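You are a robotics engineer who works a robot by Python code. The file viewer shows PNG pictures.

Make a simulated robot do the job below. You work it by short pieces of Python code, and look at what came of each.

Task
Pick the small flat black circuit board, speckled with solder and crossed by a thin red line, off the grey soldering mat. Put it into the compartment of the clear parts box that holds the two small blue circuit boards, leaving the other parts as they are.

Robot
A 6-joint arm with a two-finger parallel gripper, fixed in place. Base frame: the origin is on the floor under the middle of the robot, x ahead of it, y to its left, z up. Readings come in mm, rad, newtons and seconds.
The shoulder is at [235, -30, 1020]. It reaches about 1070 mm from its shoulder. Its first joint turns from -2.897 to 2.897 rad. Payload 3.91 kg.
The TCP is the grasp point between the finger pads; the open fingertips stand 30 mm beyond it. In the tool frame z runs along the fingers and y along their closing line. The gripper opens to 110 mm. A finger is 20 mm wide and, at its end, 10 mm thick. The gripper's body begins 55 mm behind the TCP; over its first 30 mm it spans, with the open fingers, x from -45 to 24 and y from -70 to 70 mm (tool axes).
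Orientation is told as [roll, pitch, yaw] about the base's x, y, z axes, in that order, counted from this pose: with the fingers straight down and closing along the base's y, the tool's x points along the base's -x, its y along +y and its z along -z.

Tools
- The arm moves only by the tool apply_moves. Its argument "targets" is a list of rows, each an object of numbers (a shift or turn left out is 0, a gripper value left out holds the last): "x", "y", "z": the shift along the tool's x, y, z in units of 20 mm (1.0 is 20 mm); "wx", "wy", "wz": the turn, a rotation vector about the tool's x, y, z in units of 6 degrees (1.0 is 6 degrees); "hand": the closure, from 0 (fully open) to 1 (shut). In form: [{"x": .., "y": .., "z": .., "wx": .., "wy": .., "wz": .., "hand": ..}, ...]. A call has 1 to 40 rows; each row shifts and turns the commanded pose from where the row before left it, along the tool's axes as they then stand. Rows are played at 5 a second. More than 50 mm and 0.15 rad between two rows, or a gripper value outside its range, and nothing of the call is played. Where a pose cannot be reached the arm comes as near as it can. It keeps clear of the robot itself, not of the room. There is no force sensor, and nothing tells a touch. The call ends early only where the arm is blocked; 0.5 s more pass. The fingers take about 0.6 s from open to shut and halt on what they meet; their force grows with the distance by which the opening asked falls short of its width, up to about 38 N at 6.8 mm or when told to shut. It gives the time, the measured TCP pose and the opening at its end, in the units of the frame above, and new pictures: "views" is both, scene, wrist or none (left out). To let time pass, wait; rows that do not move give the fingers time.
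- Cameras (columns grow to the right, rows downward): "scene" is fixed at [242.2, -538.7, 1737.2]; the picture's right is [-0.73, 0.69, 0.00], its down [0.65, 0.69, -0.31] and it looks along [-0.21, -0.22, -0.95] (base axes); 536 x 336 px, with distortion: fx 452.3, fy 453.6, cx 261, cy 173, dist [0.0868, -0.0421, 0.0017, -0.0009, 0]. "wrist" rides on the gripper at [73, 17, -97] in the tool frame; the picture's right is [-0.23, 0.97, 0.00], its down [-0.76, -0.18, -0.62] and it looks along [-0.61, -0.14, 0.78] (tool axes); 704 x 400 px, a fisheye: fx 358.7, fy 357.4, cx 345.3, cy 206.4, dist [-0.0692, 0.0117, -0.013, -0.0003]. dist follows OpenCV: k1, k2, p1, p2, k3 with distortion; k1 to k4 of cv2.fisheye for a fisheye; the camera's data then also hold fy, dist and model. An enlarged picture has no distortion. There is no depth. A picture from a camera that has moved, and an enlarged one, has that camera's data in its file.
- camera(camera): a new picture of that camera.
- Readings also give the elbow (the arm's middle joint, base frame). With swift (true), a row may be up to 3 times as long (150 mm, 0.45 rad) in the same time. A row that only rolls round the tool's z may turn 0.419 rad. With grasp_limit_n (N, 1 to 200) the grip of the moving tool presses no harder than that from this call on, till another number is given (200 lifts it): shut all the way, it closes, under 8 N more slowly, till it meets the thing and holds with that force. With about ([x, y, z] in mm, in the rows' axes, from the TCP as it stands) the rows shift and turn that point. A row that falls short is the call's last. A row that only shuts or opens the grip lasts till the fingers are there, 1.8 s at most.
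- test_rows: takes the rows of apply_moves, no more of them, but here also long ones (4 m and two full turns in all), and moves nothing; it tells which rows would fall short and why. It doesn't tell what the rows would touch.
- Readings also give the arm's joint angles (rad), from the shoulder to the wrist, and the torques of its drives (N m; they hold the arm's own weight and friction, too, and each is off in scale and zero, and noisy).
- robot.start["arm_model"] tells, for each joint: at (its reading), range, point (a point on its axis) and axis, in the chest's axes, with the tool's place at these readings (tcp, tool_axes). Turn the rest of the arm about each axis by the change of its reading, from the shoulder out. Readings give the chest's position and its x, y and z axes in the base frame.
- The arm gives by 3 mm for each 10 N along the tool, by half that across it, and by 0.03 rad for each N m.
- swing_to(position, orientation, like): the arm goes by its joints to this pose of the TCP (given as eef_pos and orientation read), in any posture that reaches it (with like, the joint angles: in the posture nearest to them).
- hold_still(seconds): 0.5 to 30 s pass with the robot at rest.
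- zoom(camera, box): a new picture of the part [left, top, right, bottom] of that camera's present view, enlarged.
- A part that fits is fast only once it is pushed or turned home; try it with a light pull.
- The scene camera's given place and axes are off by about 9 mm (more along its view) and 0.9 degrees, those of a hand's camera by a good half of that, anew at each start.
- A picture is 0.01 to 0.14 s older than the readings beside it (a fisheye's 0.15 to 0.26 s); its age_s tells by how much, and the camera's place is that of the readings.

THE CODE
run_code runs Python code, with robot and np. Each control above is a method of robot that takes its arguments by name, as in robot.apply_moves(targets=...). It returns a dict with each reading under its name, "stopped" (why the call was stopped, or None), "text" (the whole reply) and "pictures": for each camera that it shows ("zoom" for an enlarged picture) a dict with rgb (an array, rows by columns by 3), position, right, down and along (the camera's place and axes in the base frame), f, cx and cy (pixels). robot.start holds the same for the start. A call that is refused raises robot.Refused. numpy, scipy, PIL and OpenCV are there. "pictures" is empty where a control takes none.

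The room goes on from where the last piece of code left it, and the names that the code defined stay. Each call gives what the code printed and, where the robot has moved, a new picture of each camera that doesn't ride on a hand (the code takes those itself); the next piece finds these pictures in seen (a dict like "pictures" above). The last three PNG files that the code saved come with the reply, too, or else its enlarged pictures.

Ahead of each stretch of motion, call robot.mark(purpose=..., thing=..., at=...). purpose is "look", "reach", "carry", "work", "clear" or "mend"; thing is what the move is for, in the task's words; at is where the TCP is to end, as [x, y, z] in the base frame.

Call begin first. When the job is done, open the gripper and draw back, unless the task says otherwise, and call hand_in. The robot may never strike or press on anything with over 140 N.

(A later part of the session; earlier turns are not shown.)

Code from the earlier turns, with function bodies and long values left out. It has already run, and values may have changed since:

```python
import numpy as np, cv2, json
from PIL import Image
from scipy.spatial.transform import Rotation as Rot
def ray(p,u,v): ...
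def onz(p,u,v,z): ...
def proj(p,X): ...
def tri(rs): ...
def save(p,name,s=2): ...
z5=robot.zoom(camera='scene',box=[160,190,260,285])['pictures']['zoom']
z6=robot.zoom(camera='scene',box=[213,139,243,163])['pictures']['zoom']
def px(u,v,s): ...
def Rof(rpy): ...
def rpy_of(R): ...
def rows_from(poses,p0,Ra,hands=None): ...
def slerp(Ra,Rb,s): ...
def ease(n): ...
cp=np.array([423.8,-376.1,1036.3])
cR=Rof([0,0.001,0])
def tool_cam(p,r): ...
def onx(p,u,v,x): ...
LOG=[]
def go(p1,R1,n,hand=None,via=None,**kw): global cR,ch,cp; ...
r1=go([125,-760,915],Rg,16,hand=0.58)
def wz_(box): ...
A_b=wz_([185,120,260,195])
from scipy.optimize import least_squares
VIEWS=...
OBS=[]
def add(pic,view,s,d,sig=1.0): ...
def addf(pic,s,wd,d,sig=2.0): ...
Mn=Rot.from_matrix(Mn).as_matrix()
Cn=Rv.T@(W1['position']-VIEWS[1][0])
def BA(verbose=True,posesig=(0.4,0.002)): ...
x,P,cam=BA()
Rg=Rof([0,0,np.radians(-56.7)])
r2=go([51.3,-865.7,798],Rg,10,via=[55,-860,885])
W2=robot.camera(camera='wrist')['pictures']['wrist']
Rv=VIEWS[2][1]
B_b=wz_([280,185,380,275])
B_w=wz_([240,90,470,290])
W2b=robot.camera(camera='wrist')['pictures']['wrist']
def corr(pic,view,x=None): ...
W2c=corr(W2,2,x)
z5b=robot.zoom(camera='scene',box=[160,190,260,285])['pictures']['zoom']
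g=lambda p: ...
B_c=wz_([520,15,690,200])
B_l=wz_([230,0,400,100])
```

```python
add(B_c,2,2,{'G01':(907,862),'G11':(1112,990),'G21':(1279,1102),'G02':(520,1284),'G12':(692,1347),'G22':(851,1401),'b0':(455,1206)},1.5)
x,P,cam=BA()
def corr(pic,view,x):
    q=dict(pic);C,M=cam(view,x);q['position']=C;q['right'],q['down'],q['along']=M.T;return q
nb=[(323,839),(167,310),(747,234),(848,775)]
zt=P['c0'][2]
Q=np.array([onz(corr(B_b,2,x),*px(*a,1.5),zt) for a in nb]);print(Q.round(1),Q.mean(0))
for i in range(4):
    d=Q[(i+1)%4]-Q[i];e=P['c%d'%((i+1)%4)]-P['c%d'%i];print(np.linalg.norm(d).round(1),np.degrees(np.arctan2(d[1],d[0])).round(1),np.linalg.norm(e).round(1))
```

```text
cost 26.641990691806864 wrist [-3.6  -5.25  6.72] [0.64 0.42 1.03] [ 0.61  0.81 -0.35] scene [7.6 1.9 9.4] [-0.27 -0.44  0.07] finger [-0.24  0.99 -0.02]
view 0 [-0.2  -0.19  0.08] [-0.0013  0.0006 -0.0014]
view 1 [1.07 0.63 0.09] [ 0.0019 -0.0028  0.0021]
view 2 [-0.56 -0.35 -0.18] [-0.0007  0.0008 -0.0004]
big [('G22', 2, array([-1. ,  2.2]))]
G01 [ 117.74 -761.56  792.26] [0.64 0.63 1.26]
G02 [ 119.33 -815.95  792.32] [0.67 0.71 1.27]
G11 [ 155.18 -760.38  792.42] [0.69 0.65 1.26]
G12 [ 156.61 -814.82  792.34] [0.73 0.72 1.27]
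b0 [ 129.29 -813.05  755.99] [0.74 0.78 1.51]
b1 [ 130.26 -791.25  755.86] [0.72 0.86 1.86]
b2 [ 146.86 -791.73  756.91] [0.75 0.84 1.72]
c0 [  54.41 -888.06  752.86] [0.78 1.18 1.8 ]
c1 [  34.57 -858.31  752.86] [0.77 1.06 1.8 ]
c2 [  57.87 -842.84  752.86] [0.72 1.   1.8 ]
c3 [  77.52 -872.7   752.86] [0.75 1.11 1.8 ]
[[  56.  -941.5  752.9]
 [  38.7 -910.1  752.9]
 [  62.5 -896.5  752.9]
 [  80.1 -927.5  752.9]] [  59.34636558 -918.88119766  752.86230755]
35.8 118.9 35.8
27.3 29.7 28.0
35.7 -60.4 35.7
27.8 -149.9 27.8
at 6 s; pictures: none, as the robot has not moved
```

```python
zm=zt-1.3
mA={'A_TR':(143,855),'B_TR':(231,875),'C_TR':(317,896),'D_TR':(403,917),'E_TR':(489,938),'F_TR':(573,958),'G_TR':(657,979),'H_TR':(740,999),'I_TR':(823,1019)}
for n,a in mA.items():
    X=onz(corr(A_b,1,x),*px(*a,1.5),zm);print(n,X.round(1),(proj(corr(B_w,2,x),X)*2+.5).round(0),(proj(corr(B_b,2,x),X)*1.5+.25).round(0),(proj(corr(z6,'s',x),X)*2+.5).round(0))
W2c=corr(W2,2,x)
for a in [(455,410),(430,490),(440,450),(395,410),(380,225),(378,285),(690,88)]: print(a,onz(W2c,*px(*a,2),zm+2).round(0))
def Rtool(yaw_deg,lean_deg): # lean>0: the hand leans to the tool's +x (camera) side
    return Rof([0,0,np.radians(yaw_deg)])@Rot.from_rotvec([0,-np.radians(lean_deg),0]).as_matrix()
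bcn=Q.mean(0);u=np.array([np.cos(np.radians(119.6)),np.sin(np.radians(119.6)),0])
for s in (8,12):
  for lean in (11,12,13,14,15,16):
    Rt=Rtool(-60.4,lean);corner=np.array([*(bcn+s*u)[:2],zm]);tcp=corner-Rt@np.array([10,0,30])
    wr=tcp-205*Rt[:,2]
    print(s,lean,tcp.round(1),np.linalg.norm(wr-[235,-30,1020]).round(1),robot.test_rows(targets=rows_from([(tcp,Rt)],cp,cR))['text'][:90])
```

```text
A_TR [  29.8 -904.2  751.6] [[271. 740.]] [[ 14. 144.]] [[ 458. -175.]]
B_TR [  36.3 -903.6  751.6] [[348. 757.]] [[156. 174.]] [[ 406. -122.]]
C_TR [  42.7 -903.2  751.6] [[422. 774.]] [[293. 206.]] [[354. -71.]]
D_TR [  49.1 -902.8  751.6] [[496. 791.]] [[429. 238.]] [[301. -19.]]
E_TR [  55.6 -902.4  751.6] [[570. 809.]] [[564. 270.]] [[248.  33.]]
F_TR [  62.  -901.9  751.6] [[641. 825.]] [[696. 300.]] [[195.  85.]]
G_TR [  68.5 -901.5  751.6] [[712. 842.]] [[827. 332.]] [[142. 136.]]
H_TR [  74.9 -901.1  751.6] [[782. 858.]] [[955. 361.]] [[ 89. 189.]]
I_TR [  81.4 -900.6  751.6] [[852. 874.]] [[1083.  391.]] [[ 35. 242.]]
(455, 410) [   6. -918.  754.]
(430, 490) [   3. -949.  754.]
(440, 450) [   4. -933.  754.]
(395, 410) [ -10. -924.  754.]
(380, 225) [ -20. -874.  754.]
(378, 285) [ -18. -889.  754.]
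(690, 88) [  33. -827.  754.]
8 11 [  57.4 -915.5  782.9] 874.7 would fall short: row 1 (row 1: the arm is stretched; short by 27.0 mm and 0.105 rad; no c
8 12 [  57.1 -915.   783. ] 871.7 would fall short: row 1 (row 1: the arm is stretched; short by 24.0 mm and 0.087 rad; no c
8 13 [  56.9 -914.5  783. ] 868.8 would fall short: row 1 (row 1: the arm is stretched; short by 15.0 mm and 0.07 rad; no cl
8 14 [  56.6 -914.1  783.1] 865.9 every row is in reach
8 15 [  56.3 -913.6  783.1] 863.0 every row is in reach
8 16 [  56.1 -913.1  783.2] 860.2 every row is in reach
12 11 [  55.4 -912.   782.9] 871.7 would fall short: row 1 (row 1: the arm is stretched; short by 22.0 mm and 0.087 rad; no c
12 12 [  55.2 -911.5  783. ] 868.8 would fall short: row 1 (row 1: the arm is stretched; short by 12.0 mm and 0.052 rad; no c
12 13 [  54.9 -911.1  783. ] 865.9 every row is in reach
12 14 [  54.6 -910.6  783.1] 863.0 every row is in reach
12 15 [  54.4 -910.1  783.1] 860.1 every row is in reach
12 16 [  54.1 -909.6  783.2] 857.3 every row is in reach
at 6 s; pictures: scene
```

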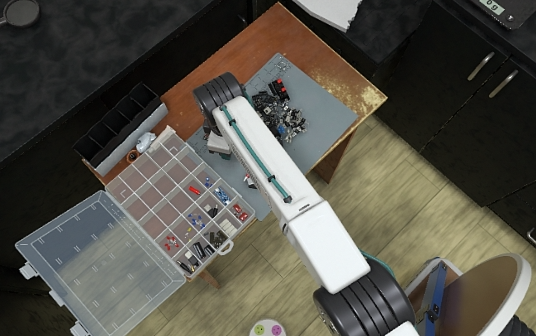

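```python
add(A_b,1,1.5,{'m'+n[0]:a for n,a in mA.items() if n[0] in 'CDEFGHI'})
add(B_b,2,1.5,{'mC':(324,214),'mD':(461,246),'mG':(858,337),'mH':(987,366)},1.5)
add(B_w,2,2,{'mI':(867,877)},1)
add(z6,'s',2,{'mE':(246,34),'mF':(193,86),'mG':(141,137),'mH':(88,190),'mI':(34,242)})
for ps in ((0.4,0.002),(0.7,0.004),(1.0,0.006)):
    x,P,cam=BA(posesig=ps,verbose=(ps[0]==0.7))
    print(ps,'mat',[P[n][2].round(2) for n in P if n[0]=='m'],'board',P['c0'][2].round(2))
    zt=np.mean([P[n][2] for n in P if n[0]=='m'])+1.3
    Q=np.array([onz(corr(B_b,2,x),*px(*a,1.5),zt) for a in nb]);print(Q.mean(0).round(2),'minus view shift',(Q.mean(0)-x[28:31]).round(2))
    for i in range(4):
        d=Q[(i+1)%4]-Q[i];e=P['c%d'%((i+1)%4)]-P['c%d'%i];print(np.linalg.norm(d).round(1),np.degrees(np.arctan2(d[1],d[0])).round(1),np.linalg.norm(e).round(1),end=' | ')
    print()
am=robot.start['arm_model']
def FK(q):
    T=np.eye(4)
    for i in range(7):
        a=np.array(am['axis'][i])
        if np.linalg.norm(a)<.5: continue
        Ri=Rot.from_rotvec(a/np.linalg.norm(a)*(q[i]-am['at'][i])).as_matrix();p=np.array(am['point'][i])
        Ti=np.eye(4);Ti[:3,:3]=Ri;Ti[:3,3]=p-Ri@p;T=T@Ti
    return T[:3,:3]@np.array(am['tcp'])+T[:3,3]+[235,0,1020],rpy_of(T[:3,:3]@np.array(am['tool_axes']).T)
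for r in (robot.start,r1,r2):print(FK(r['joint angles']),r['eef_pos'],r['orientation'])
```

```text
(0.4, 0.002) mat [np.float64(752.73), np.float64(752.83), np.float64(752.49), np.float64(752.36), np.float64(752.65), np.float64(752.65), np.float64(752.42)] board 753.96
[  58.97 -918.09  753.89] minus view shift [  59.65 -917.7   754.01]
35.6 118.8 35.6 | 27.1 29.7 27.8 | 35.4 -60.4 35.6 | 27.6 -150.0 27.6 | 
cost 20.521218658032137 wrist [-3.38 -5.34  7.26] [0.69 0.53 1.04] [ 0.42  0.87 -0.33] scene [ 7.1  2.  11.7] [-0.36 -0.51  0.03] finger [-0.26  0.89 -0.02]
view 0 [-0.3  -0.34  0.08] [-0.001   0.0001 -0.0007]
view 1 [1.4  0.92 0.12] [ 0.0036 -0.0037  0.0054]
view 2 [-0.86 -0.47 -0.25] [-0.0005  0.0013 -0.0028]
big []
G01 [ 118.54 -761.78  791.06] [0.8  0.78 1.37]
G02 [ 120.33 -816.48  791.04] [0.8  0.89 1.38]
G11 [ 156.18 -760.54  791.18] [0.84 0.81 1.38]
G12 [ 157.81 -815.28  791.08] [0.84 0.91 1.38]
b0 [ 130.46 -813.66  754.34] [0.85 0.96 1.58]
b1 [ 131.34 -791.63  754.47] [0.86 1.01 1.95]
b2 [ 148.01 -792.07  755.57] [0.88 0.99 1.82]
c0 [  55.63 -888.42  752.33] [0.86 1.31 1.79]
c1 [  35.7  -858.66  752.33] [0.84 1.2  1.79]
c2 [  58.96 -843.13  752.32] [0.82 1.13 1.79]
c3 [  78.71 -873.01  752.32] [0.84 1.25 1.79]
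(0.7, 0.004) mat [np.float64(750.8), np.float64(750.99), np.float64(750.91), np.float64(750.8), np.float64(751.05), np.float64(751.09), np.float64(750.9)] board 752.33
[  59.12 -919.58  752.23] minus view shift [  59.98 -919.1   752.48]
36.0 118.7 35.8 | 27.4 29.6 28.0 | 35.9 -60.5 35.8 | 27.9 -150.0 27.8 | 
(1.0, 0.006) mat [np.float64(750.05), np.float64(750.26), np.float64(750.25), np.float64(750.13), np.float64(750.37), np.float64(750.42), np.float64(750.23)] board 751.64
[  59.1  -920.07  751.54] minus view shift [  60.08 -919.59  751.91]
36.2 118.6 35.9 | 27.5 29.6 28.0 | 36.0 -60.6 35.9 | 28.0 -150.1 27.8 | 
(array([ 423.39081617, -376.61583165, 1036.19102224]), array([-0.00130551,  0.00103113, -0.00083921])) [424.1, -375.8, 1036.5] [0.0, 0.003, 0.0]
(array([ 125.02150884, -760.14607702,  914.90151762]), array([-0.00284346,  0.00314516, -0.97661362])) [124.9, -760.4, 914.4] [-0.004, 0.002, -0.975]
(array([  50.06474542, -865.66407979,  798.69377456]), array([ 0.00106364, -0.00193068, -0.99345847])) [50.8, -866.4, 798.1] [0.0, -0.001, -0.992]
at 6 s; pictures: none, as the robot has not moved
```

```python
x,P,cam=BA(posesig=(0.7,0.004),verbose=False)
bcn=np.array([59.8,-919.0,751.2]);yawb=119.6
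u=np.array([np.cos(np.radians(yawb)),np.sin(np.radians(yawb)),0])
Rt=Rtool(yawb-180,15);corner=bcn+12*u;tg=corner-Rt@np.array([10,0,30]);print(tg)
robot.mark(purpose='reach',thing='small flat black circuit board',at=[float(v) for v in tg.round(1)])
r3=go(tg+[0,0,7],Rt,7,hand=0.62,via=tg+[0,4,18])
W3=robot.camera(camera='wrist')['pictures']['wrist'];save(W3,'a.png',2)
VIEWS[3]=(np.array(r3['eef_pos']),Rof(r3['orientation']))
C_w=wz_([255,95,445,235]);save(C_w,'b.png',2)
print(FK(r3['joint angles']))
```

```text
[  54.80856279 -910.21348151  782.76596524]
clock: 7.5
eef_pos: [52.7, -889.6, 798.7]
orientation: [-0.003, -0.103, -1.019]
gripper_width: 43.2
joint angles: [1.796, 1.489, 0.0, 0.206, 0.072, 1.374, -0.787]
joint torques: [0.16, -39.73, 0.13, -11.59, 0.1, -0.05, -0.04]
elbow: [138.9, -452.7, 1013.6]
out of reach, approached as far as the arm can: row 4 (row 4: the arm is stretched; short by 12.0 mm and 0.052 rad)
joints allow a turn about the tool's z of: [3.665, -2.094]
chest position: [233.9, -0.5, 1021.3]
chest axes: [[1.0, 0.0, -0.0001], [0.0, 1.0, 0.0002], [0.0001, -0.0002, 1.0]]
cmd [  54.81 -910.21  789.77] [-0.     -0.2618 -1.0542]
(array([  52.85332609, -889.63616146,  797.87797155]), array([-4.86419496e-04, -1.01703975e-01, -1.02045136e+00]))
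at 8 s; pictures: scene, a.png, b.png
```

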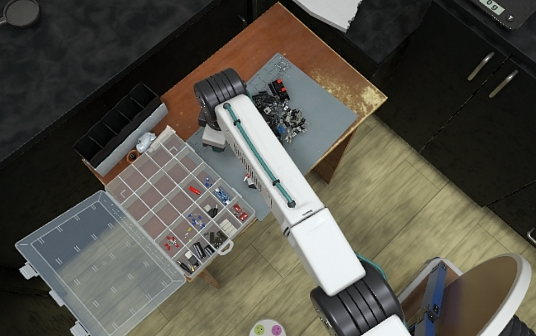

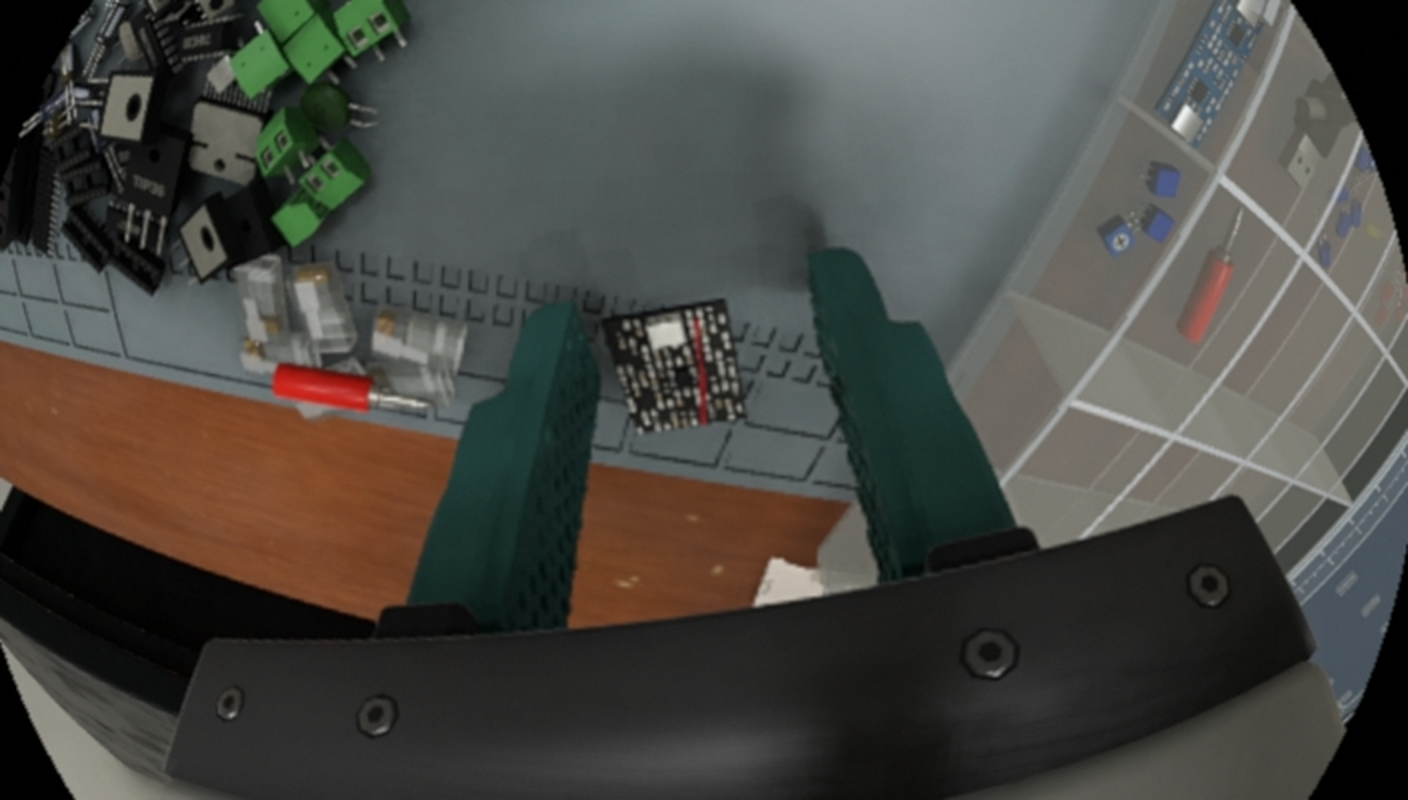

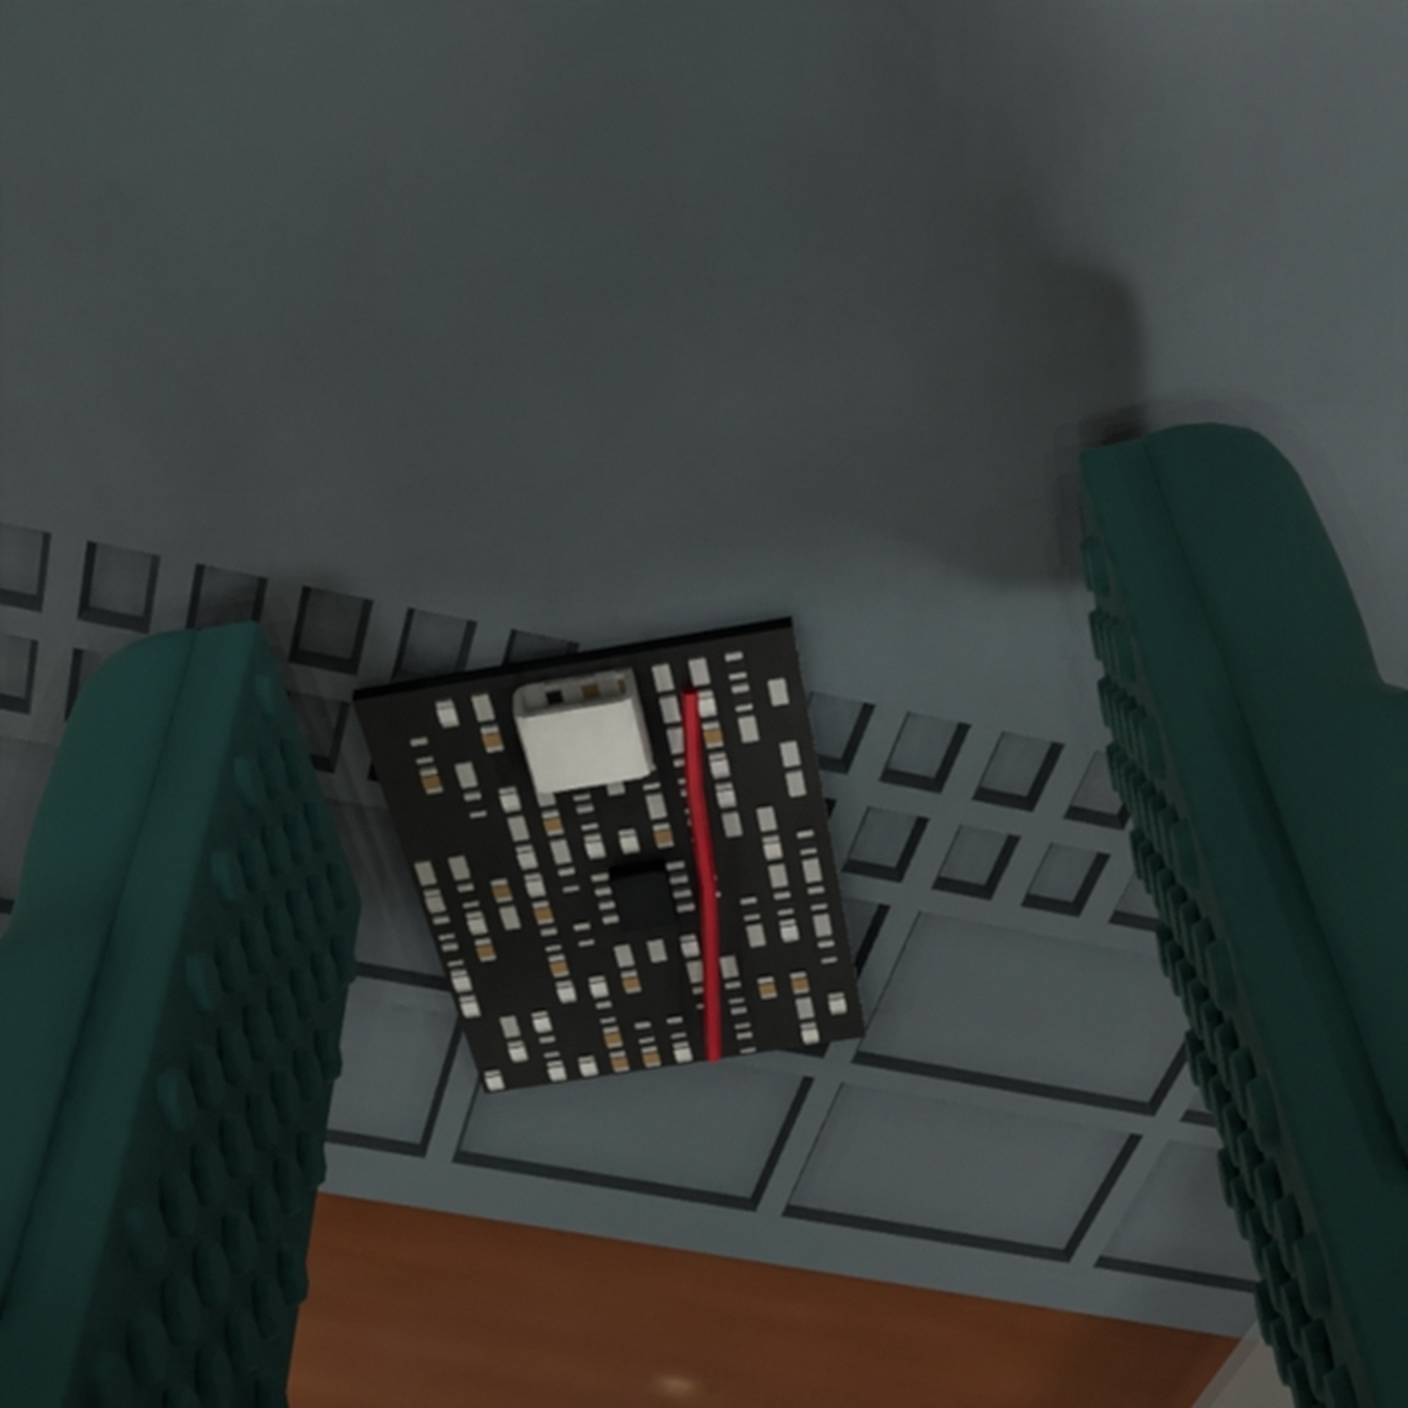

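```python
add(B_b,2,1.5,{'n%d'%i:a for i,a in enumerate(nb)},1.5)
add(C_w,3,2,{'n0':(484,1093),'n1':(355,701),'n2':(793,629),'n3':(866,1035),'mC':(476,621),'mD':(579,644),'mG':(875,705),'mH':(971,725),'mI':(1063,744),'mB':(373,600),'mA':(267,578)},1)
add(A_b,1,1.5,{'mA':mA['A_TR'],'mB':mA['B_TR']})
addf(C_w,2,43.2,{'Rn':(1080,455),'Ln':(258,621),'Lf':(361,908)})
x,P,cam=BA(posesig=(0.7,0.004))
print({n:P[n].round(2) for n in P if n[0] in 'mn'})
print(robot.test_rows(targets=[dict(x=0)])['text'])
cp=np.array([52.8,-889.6,798.3]);cR=Rof([-0.002,-0.1025,-1.0197]);ch=1-43.2/110
def plan(p1,R1,n,via=None,lead=1.0):
    s=ease(n);p1=np.array(p1,float)
    if via is None: ps=[cp+(p1-cp)*t for t in s]
    else: ps=[(1-t)**2*cp+2*t*(1-t)*np.array(via)+t*t*p1 for t in s]
    return [(p,slerp(cR,R1,1-(1-t)**lead)) for p,t in zip(ps,s)]
def reach(poses): return [round(float(np.linalg.norm(p-205*R[:,2]-[235,-30,1020])),1) for p,R in poses]
print(reach([(cp,cR)]))
ps=plan(tg+[0,0,7],Rt,6,lead=1.3);print(reach(ps),robot.test_rows(targets=rows_from(ps,cp,cR))['text'])
```

```text
cost 25.61135894289923 wrist [-3.38 -5.2   7.49] [0.63 0.49 0.94] [ 0.39  0.81 -0.35] scene [ 6.9  2.2 10. ] [-0.34 -0.51  0.09] finger [-0.25  0.82  0.01]
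view 0 [-0.39 -0.41  0.1 ] [-0.0009  0.0008 -0.0012]
view 1 [1.47 1.24 0.3 ] [ 0.0035 -0.0039  0.0046]
view 2 [-0.79  0.13  0.46] [-0.0005  0.001  -0.0037]
view 3 [ 0.02 -0.77 -1.11] [-0.0007  0.0004  0.0008]
big []
G01 [ 118.52 -761.4   791.71] [0.7  0.67 1.23]
G02 [ 120.26 -815.97  791.69] [0.67 0.74 1.23]
G11 [ 156.06 -760.2   791.82] [0.76 0.7  1.24]
G12 [ 157.63 -814.8   791.73] [0.74 0.77 1.23]
b0 [ 130.34 -813.19  755.12] [0.73 0.81 1.42]
b1 [ 131.24 -791.21  755.25] [0.75 0.88 1.83]
b2 [ 147.87 -791.68  756.3 ] [0.78 0.86 1.69]
c0 [  55.65 -887.67  753.2 ] [0.64 1.12 1.62]
c1 [  35.81 -857.95  753.2 ] [0.63 1.02 1.62]
c2 [  59.03 -842.48  753.2 ] [0.63 0.96 1.62]
c3 [  78.69 -872.31  753.2 ] [0.65 1.06 1.62]
{'mA': array([  30.99, -904.24,  751.34]), 'mB': array([  37.49, -903.69,  751.38]), 'mC': array([  43.92, -903.12,  751.54]), 'mD': array([  50.41, -902.56,  751.76]), 'mE': array([  56.92, -902.04,  751.81]), 'mF': array([  63.31, -901.66,  751.69]), 'mG': array([  69.76, -901.12,  751.9 ]), 'mH': array([  76.2 , -900.6 ,  751.98]), 'mI': array([  82.64, -900.3 ,  751.79]), 'n0': array([  55.65, -941.25,  753.3 ]), 'n1': array([  39.1 , -915.04,  746.65]), 'n2': array([  62.83, -897.68,  751.25]), 'n3': array([  79.14, -925.93,  754.83])}
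every row is in reach
[863.5]
[862.8, 861.1, 859.4, 858.7, 859.2, 859.8] every row is in reach
at 8 s; pictures: scene
```

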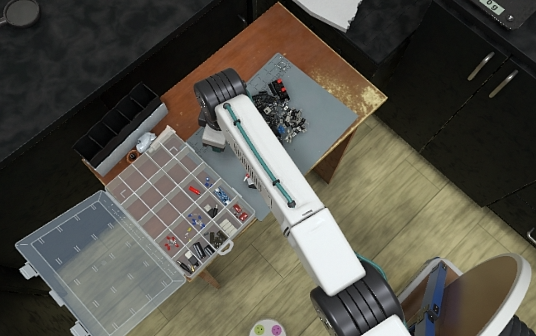

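```python
def play(poses,hand=None,**kw):
    global cp,cR,ch
    n=len(poses);hs=None if hand is None else [ch+(hand-ch)*t for t in ease(n)]
    rows=rows_from(poses,cp,cR,hs)
    t=robot.test_rows(targets=rows)['text']
    if 'every row is in reach' not in t: print('NOT PLAYED',t);return None
    r=robot.apply_moves(targets=rows,**kw)
    cp,cR=np.array(poses[-1][0],float),poses[-1][1]
    if hand is not None: ch=hand
    LOG.append(r);print(r['text']);print('cmd',cp.round(2),rpy_of(cR).round(4),'FK',*[np.round(a,4) for a in FK(r['joint angles'])])
    return r
r4=play(plan(tg+[0,0,6.3],Rt,6,lead=1.3),hand=0.65)
W4=robot.camera(camera='wrist')['pictures']['wrist'];save(W4,'a.png',2)
VIEWS[4]=(np.array(r4['eef_pos']),Rof(r4['orientation']))
D_w=wz_([265,95,435,225]);save(D_w,'b.png',2)
```

```text
clock: 9.3
eef_pos: [54.6, -911.5, 789.6]
orientation: [-0.004, -0.264, -1.047]
gripper_width: 43.2
joint angles: [1.813, 1.414, 0.0, 0.391, 0.197, 1.15, -0.829]
joint torques: [-0.17, -39.49, 0.14, -11.75, 0.2, -0.16, 0.01]
elbow: [131.6, -448.6, 1046.4]
joints allow a turn about the tool's z of: [3.84, -2.094]
chest position: [233.9, -0.5, 1021.3]
chest axes: [[1.0, 0.0, -0.0001], [0.0, 1.0, 0.0002], [0.0001, -0.0002, 1.0]]
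cmd [  54.81 -910.21  789.07] [ 0.     -0.2618 -1.0542] FK [  55.1618 -910.4107  788.956 ] [-0.0024 -0.2637 -1.0475]
at 9 s; pictures: scene, a.png, b.png
```

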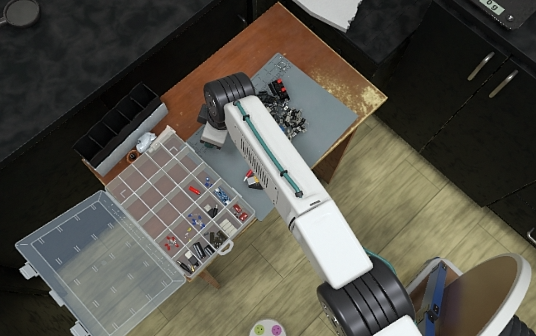

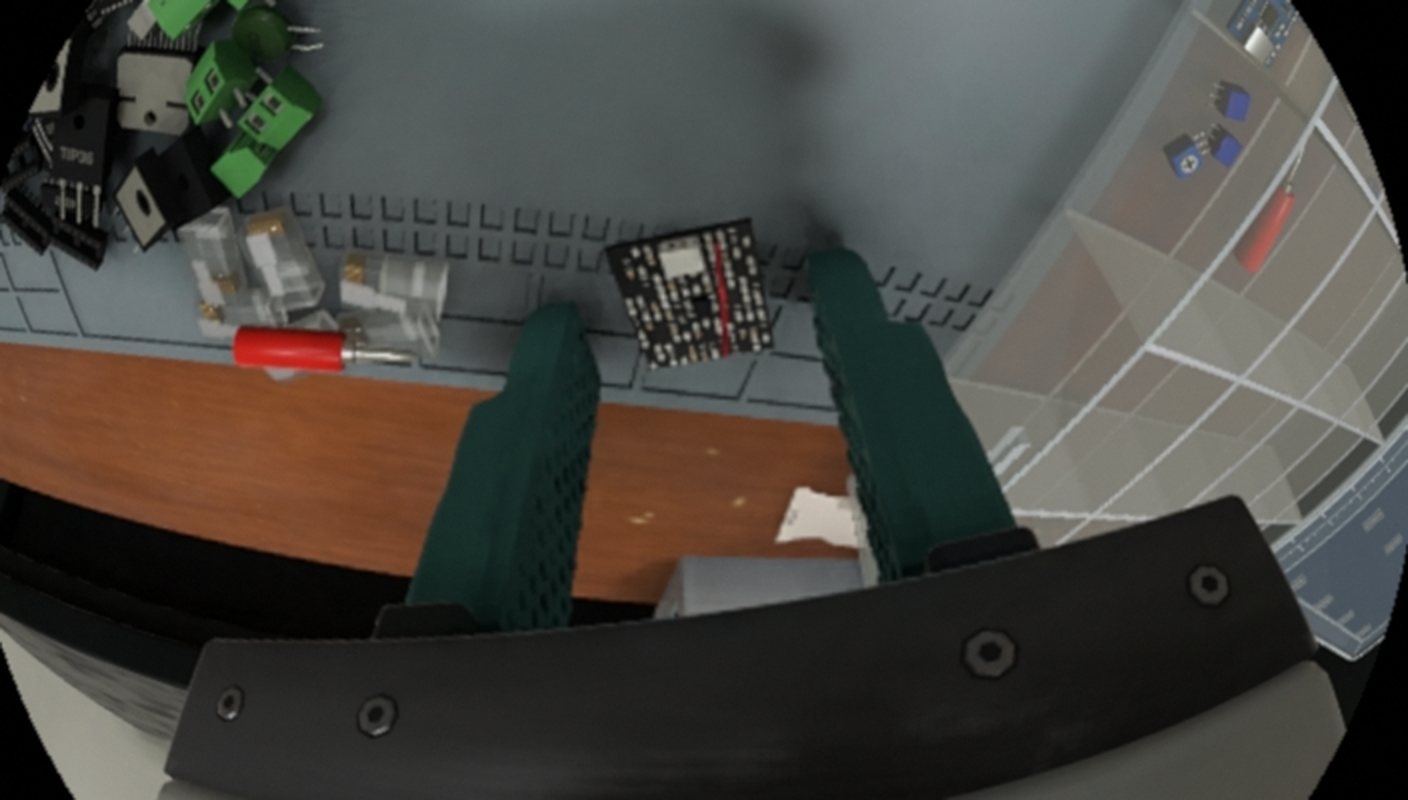

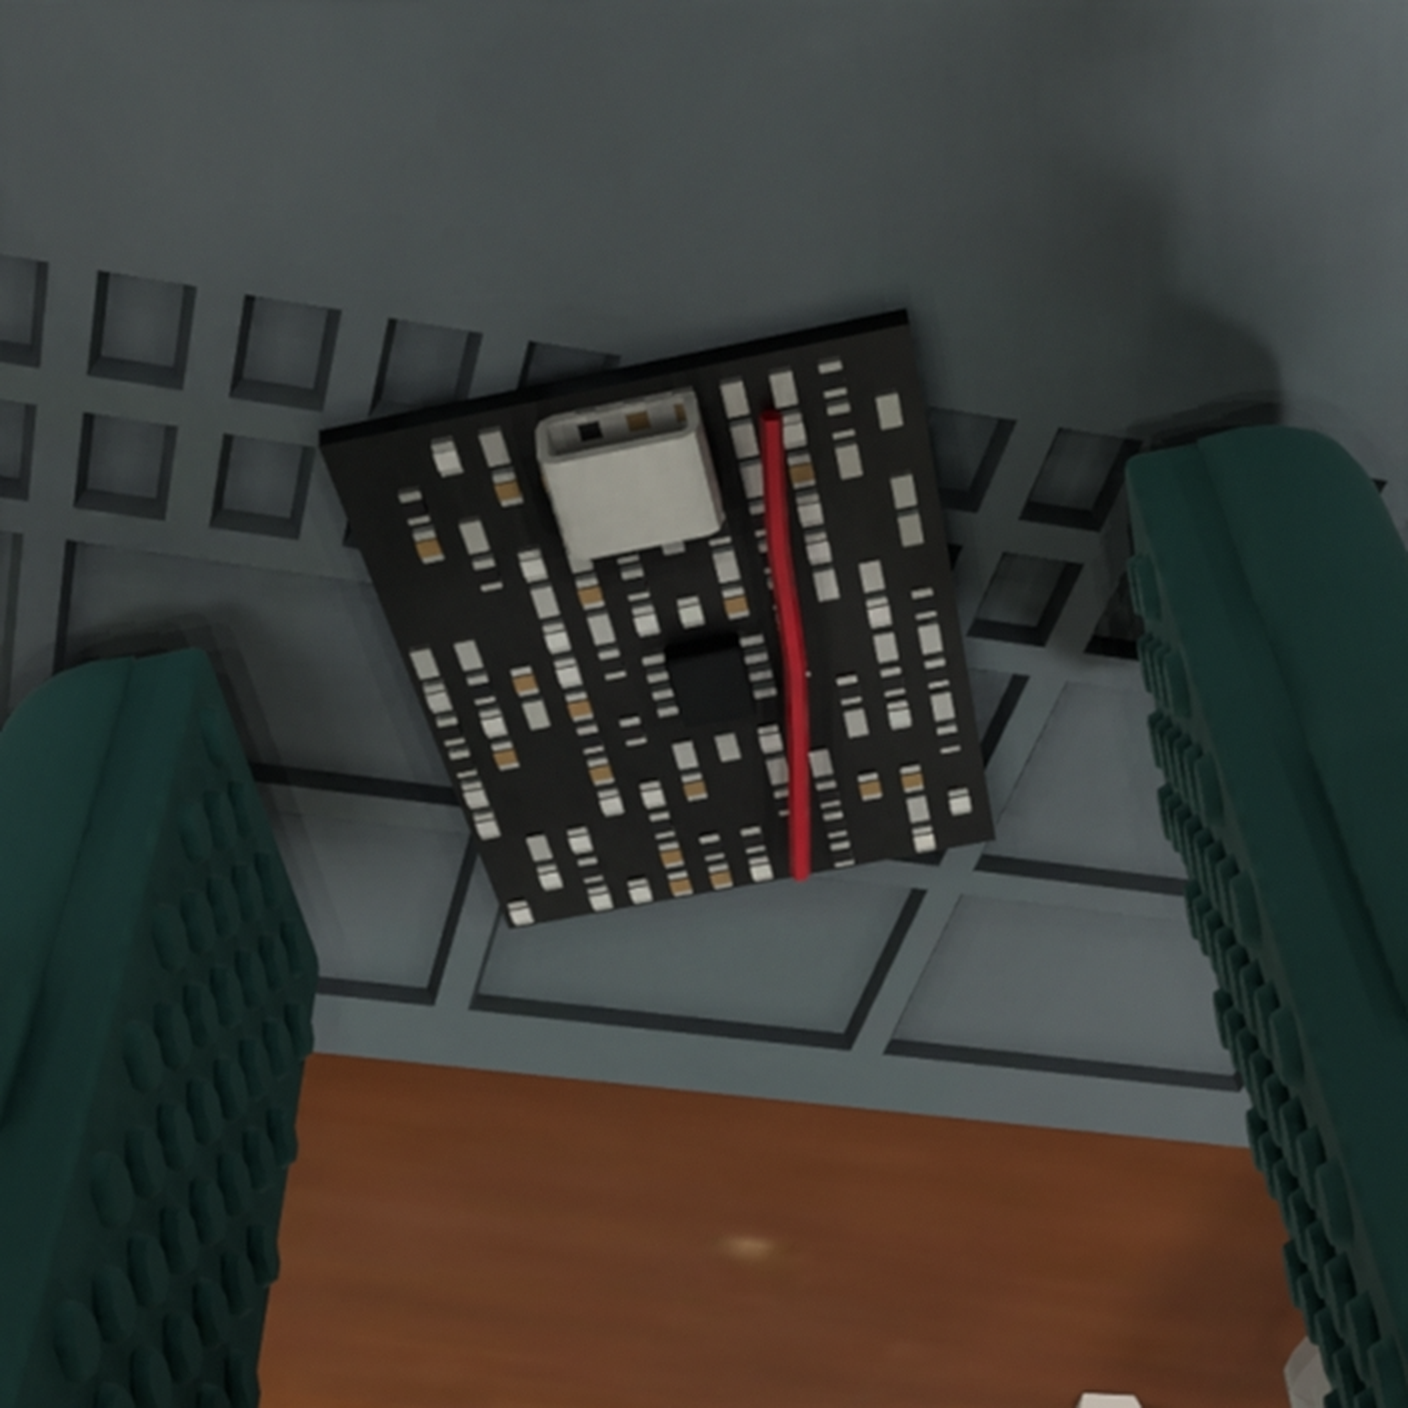

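```python
add(D_w,4,2,{'n0':(509,929),'n1':(320,447),'n2':(908,323),'n3':(996,838),'mC':(482,333),'mD':(622,356),'mG':(1015,420),'mH':(1143,440),'mB':(341,310),'mA':(196,286)},1)
E_c=wz_([580,10,700,130]);save(E_c,'a.png',1.5)
import inspect
def BA2(**k):
    global OBS
    return BA(**k)
x,P,cam=BA(posesig=(0.7,0.004))
print({n:P[n].round(2) for n in P if n[0] in 'mn'})
def toolpose(view,x):
    i=16+6*sorted(VIEWS).index(view);p,Rv=VIEWS[view];return p+x[i:i+3],Rot.from_rotvec(x[i+3:i+6]).as_matrix()@Rv
p4,R4=toolpose(4,x)
print('corners',[(p4+R4@np.array([10,s*21.6,30])).round(2) for s in(-1,1)])
Dc=corr(D_w,4,x)
for z in (751,752,753,754):
    Q=np.array([onz(Dc,*px(*a,2),z) for a in [(509,929),(320,447),(908,323),(996,838)]])
    print(z,[(np.linalg.norm(Q[(i+1)%4]-Q[i]).round(2),np.degrees(np.arctan2(*(Q[(i+1)%4]-Q[i])[[1,0]])).round(1)) for i in range(4)],R4.T@(Q.mean(0)-p4))
print([np.linalg.norm(P['c%d'%((i+1)%4)]-P['c%d'%i]).round(2) for i in range(4)],rpy_of(R4))
# thickness
for top,bot in (((908,323),(906,309)),((320,447),(321,432))):
    T=onz(Dc,*px(*top,2),753);o,d=ray(Dc,*px(*bot,2));t=np.dot((T-o)[:2],d[:2])/np.dot(d[:2],d[:2]);print('thick',T[2]-(o+t*d)[2])
```

```text
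cost 30.137910550286016 wrist [-3.22 -5.02  7.31] [0.61 0.47 0.93] [ 0.34  0.75 -0.35] scene [7.5 2.9 9.9] [-0.27 -0.51  0.11] finger [-0.23  0.88 -0.04]
view 0 [-0.4  -0.44  0.1 ] [-0.0006  0.0011 -0.0008]
view 1 [1.45 1.21 0.36] [ 0.0027 -0.0034  0.005 ]
view 2 [-0.85 -0.14  0.83] [-0.0006  0.002  -0.0024]
view 3 [-0.01 -0.97 -0.72] [-0.0019  0.0011  0.0008]
view 4 [ 0.08  0.45 -0.62] [ 0.0016 -0.0023 -0.0017]
big [('n1', 2, array([-2. ,  0.4]))]
G01 [ 118.36 -761.5   792.11] [0.68 0.64 1.17]
G02 [ 120.08 -816.07  792.13] [0.64 0.7  1.16]
G11 [ 155.87 -760.3   792.21] [0.74 0.68 1.18]
G12 [ 157.44 -814.9   792.15] [0.71 0.73 1.16]
b0 [ 130.12 -813.32  755.63] [0.7  0.77 1.35]
b1 [ 131.02 -791.35  755.75] [0.72 0.85 1.77]
b2 [ 147.65 -791.82  756.76] [0.75 0.83 1.63]
c0 [  55.44 -887.69  753.99] [0.59 1.05 1.5 ]
c1 [  35.64 -857.97  753.99] [0.57 0.96 1.51]
c2 [  58.85 -842.5   753.98] [0.58 0.91 1.51]
c3 [  78.48 -872.33  753.98] [0.61 1.   1.5 ]
{'mA': array([  30.85, -904.08,  752.34]), 'mB': array([  37.33, -903.57,  752.38]), 'mC': array([  43.75, -903.02,  752.53]), 'mD': array([  50.24, -902.44,  752.76]), 'mE': array([  56.72, -902.04,  752.64]), 'mF': array([  63.1 , -901.66,  752.51]), 'mG': array([  69.54, -901.14,  752.71]), 'mH': array([  75.98, -900.59,  752.81]), 'mI': array([  82.42, -900.32,  752.6 ]), 'n0': array([  55.67, -941.91,  753.47]), 'n1': array([  38.72, -914.16,  748.84]), 'n2': array([  62.5 , -897.38,  752.55]), 'n3': array([  79.5 , -927.09,  754.36])}
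corners [array([  35.  , -920.23,  757.44]), array([  72.47, -898.73,  757.39])]
751 [(np.float64(36.84), np.float64(119.6)), (np.float64(28.57), np.float64(29.8)), (np.float64(36.82), np.float64(-60.2)), (np.float64(28.69), np.float64(-150.2))] [-1.33536534 -0.68750823 39.70375043]
752 [(np.float64(36.5), np.float64(119.6)), (np.float64(28.3), np.float64(29.8)), (np.float64(36.47), np.float64(-60.2)), (np.float64(28.42), np.float64(-150.2))] [-0.66699644 -0.56027294 38.48733388]
753 [(np.float64(36.15), np.float64(119.6)), (np.float64(28.03), np.float64(29.8)), (np.float64(36.12), np.float64(-60.2)), (np.float64(28.15), np.float64(-150.2))] [ 1.37245663e-03 -4.33037654e-01  3.72709173e+01]
754 [(np.float64(35.8), np.float64(119.6)), (np.float64(27.76), np.float64(29.8)), (np.float64(35.78), np.float64(-60.2)), (np.float64(27.88), np.float64(-150.2))] [ 0.66974136 -0.30580237 36.05450079]
[np.float64(35.72), np.float64(27.9), np.float64(35.71), np.float64(27.69)] [-0.00111824 -0.26371689 -1.04942463]
thick 1.0160571469641582
thick 1.0852690732568817
at 9 s; pictures: a.png
```

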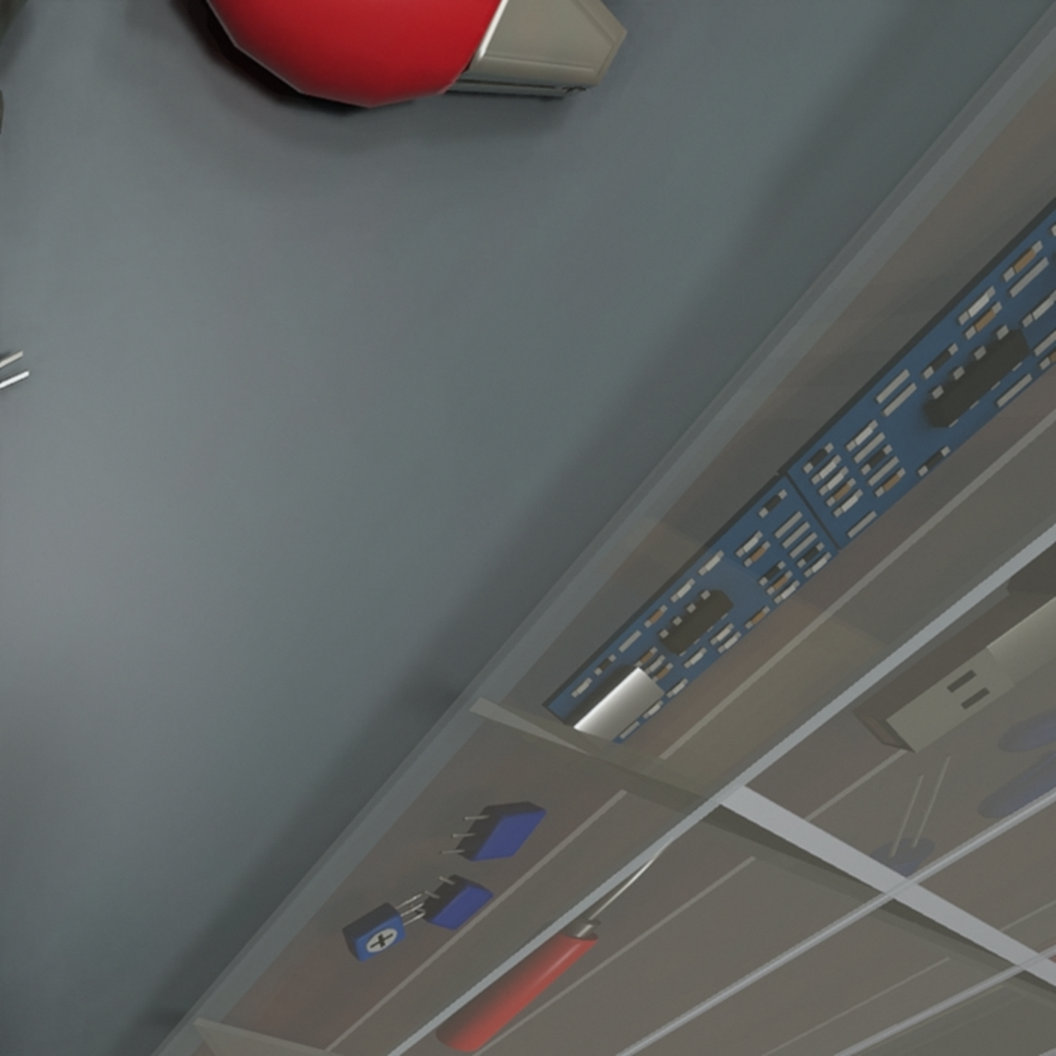

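```python
ch=1-43.2/110
r5=play(plan(cp+cR[:,1]*(-0.3)+[0,0,-6.0],cR,3))
VIEWS[5]=(np.array(r5['eef_pos']),Rof(r5['orientation']))
F_w=wz_([265,95,435,225]);save(F_w,'b.png',2)
print(F_w['f'],D_w['f'],F_w['cx'],D_w['cx'])
```

```text
clock: 10.2
eef_pos: [55.1, -908.9, 784.7]
orientation: [-0.004, -0.264, -1.047]
gripper_width: 39.3
joint angles: [1.813, 1.422, 0.0, 0.386, 0.197, 1.148, -0.829]
joint torques: [0.27, -38.26, 0.32, -11.16, 0.31, -0.27, -0.03]
elbow: [130.5, -450.8, 1042.6]
joints allow a turn about the tool's z of: [3.84, -2.094]
chest position: [233.9, -0.4, 1021.3]
chest axes: [[1.0, 0.0, -0.0001], [0.0, 1.0, 0.0001], [0.0001, -0.0001, 1.0]]
cmd [  54.55 -910.36  783.07] [ 0.     -0.2618 -1.0542] FK [  55.1725 -910.2321  784.1791] [-0.0017 -0.2629 -1.048 ]
1392.0 1392.0 331.3 331.3
at 10 s; pictures: scene, b.png
```

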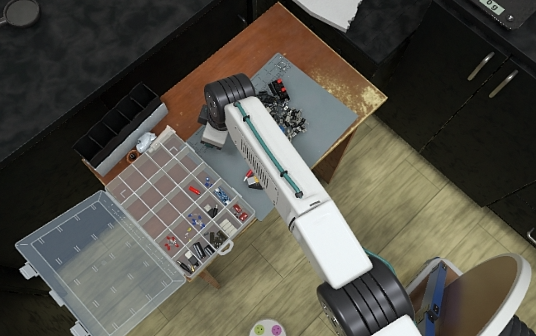

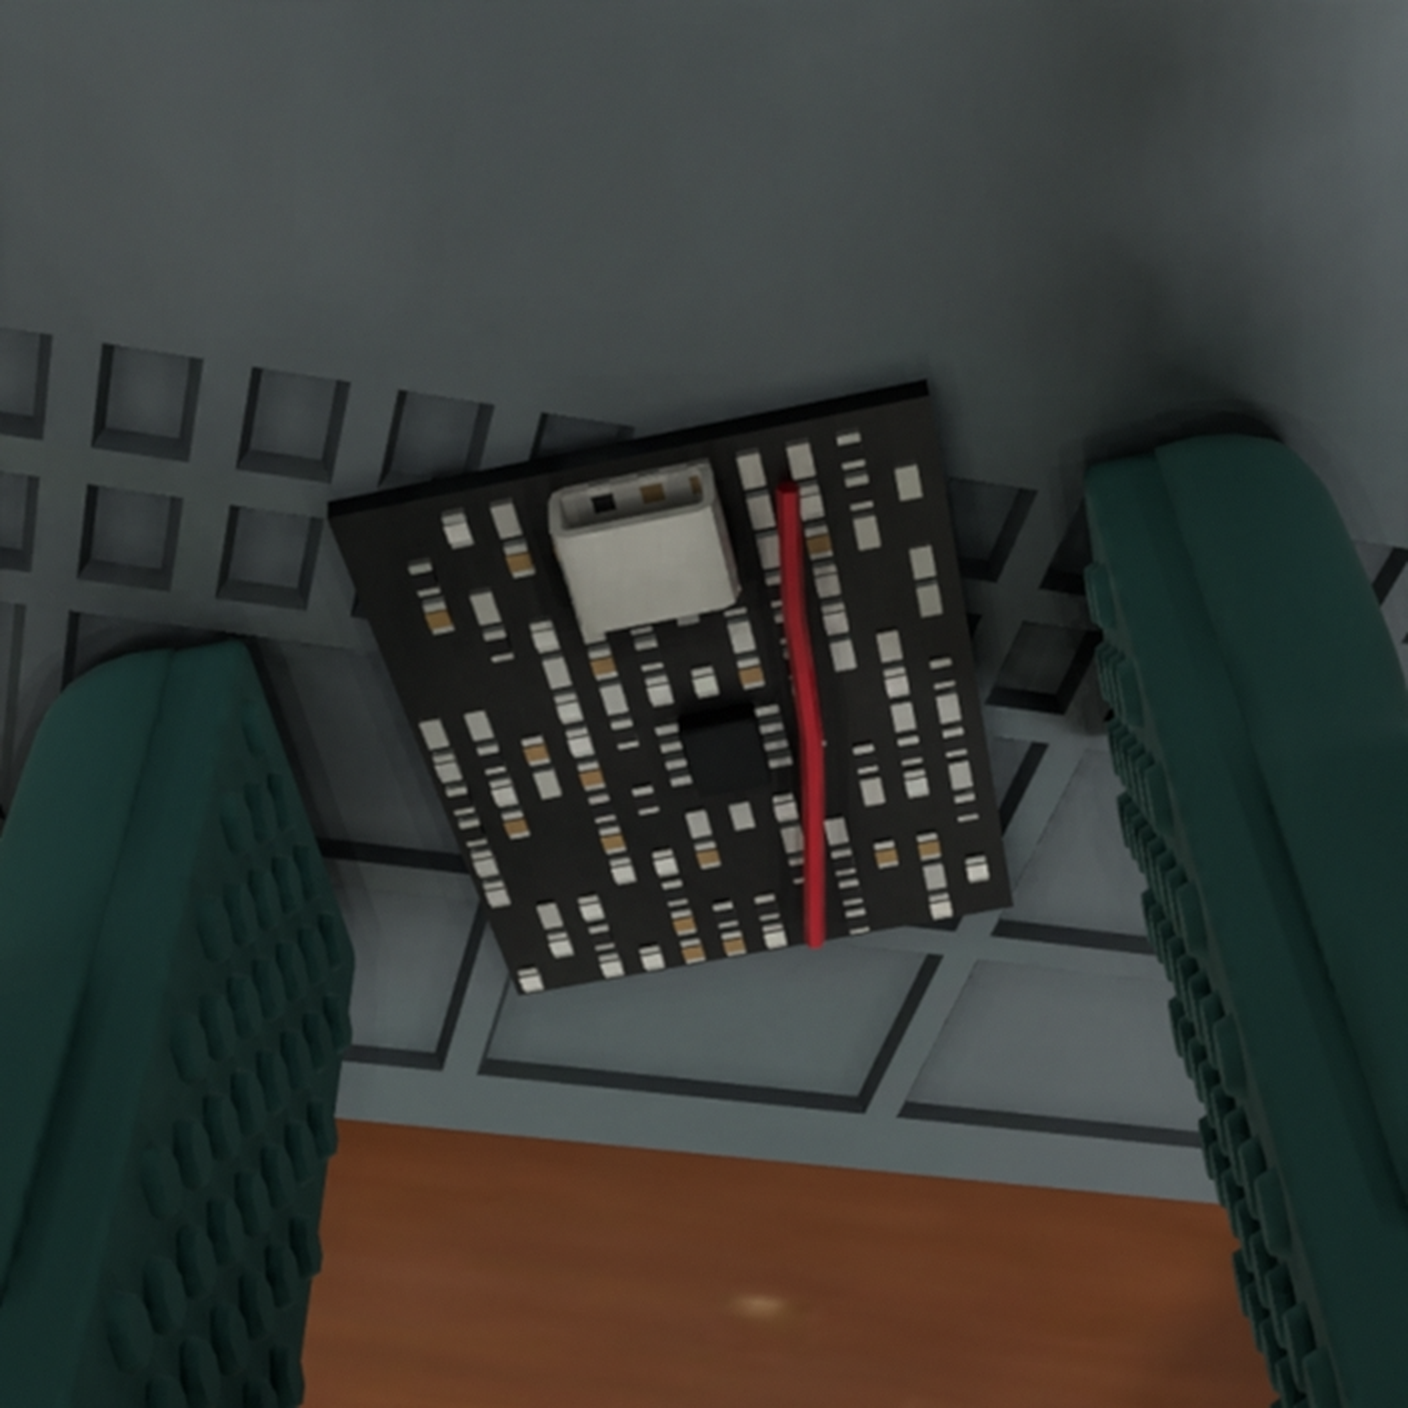

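```python
Qd=np.array([onz(Dc,*px(*a,2),753.6) for a in [(509,929),(320,447),(908,323),(996,838)]])
Fc=corr(F_w,4,x)
def rs(d):
    q=dict(Fc);q['position']=Fc['position']+d
    return (proj(q,Qd)-np.array([px(*a,2) for a in [(519,995),(329,518),(929,394),(1014,905)]])).ravel()
so=least_squares(rs,np.zeros(3));print('moved',so.x.round(2),so.fun.round(1))
assert so.x[2]>-5.6
r6=robot.apply_moves(targets=[dict(hand=1.0)],grasp_limit_n=9);ch=1.0;LOG.append(r6);print(r6['text'])
G_w=wz_([265,95,435,225]);save(G_w,'b.png',2)
```

```text
moved [-0.5   0.19 -4.63] [ 0.1  0.1 -0.1  0.2 -0.1 -0.   0.2 -0.4]
clock: 11.6
eef_pos: [55.3, -909.0, 784.7]
orientation: [0.0, -0.263, -1.047]
gripper_width: 27.4
joint angles: [1.813, 1.429, 0.0, 0.37, 0.197, 1.159, -0.829]
joint torques: [0.19, -38.05, 0.17, -10.64, 0.19, -0.08, -0.1]
elbow: [131.3, -450.4, 1038.5]
joints allow a turn about the tool's z of: [3.84, -2.094]
chest position: [233.9, -0.4, 1021.3]
chest axes: [[1.0, 0.0, -0.0001], [0.0, 1.0, 0.0001], [0.0001, -0.0001, 1.0]]
at 12 s; pictures: scene, b.png
```

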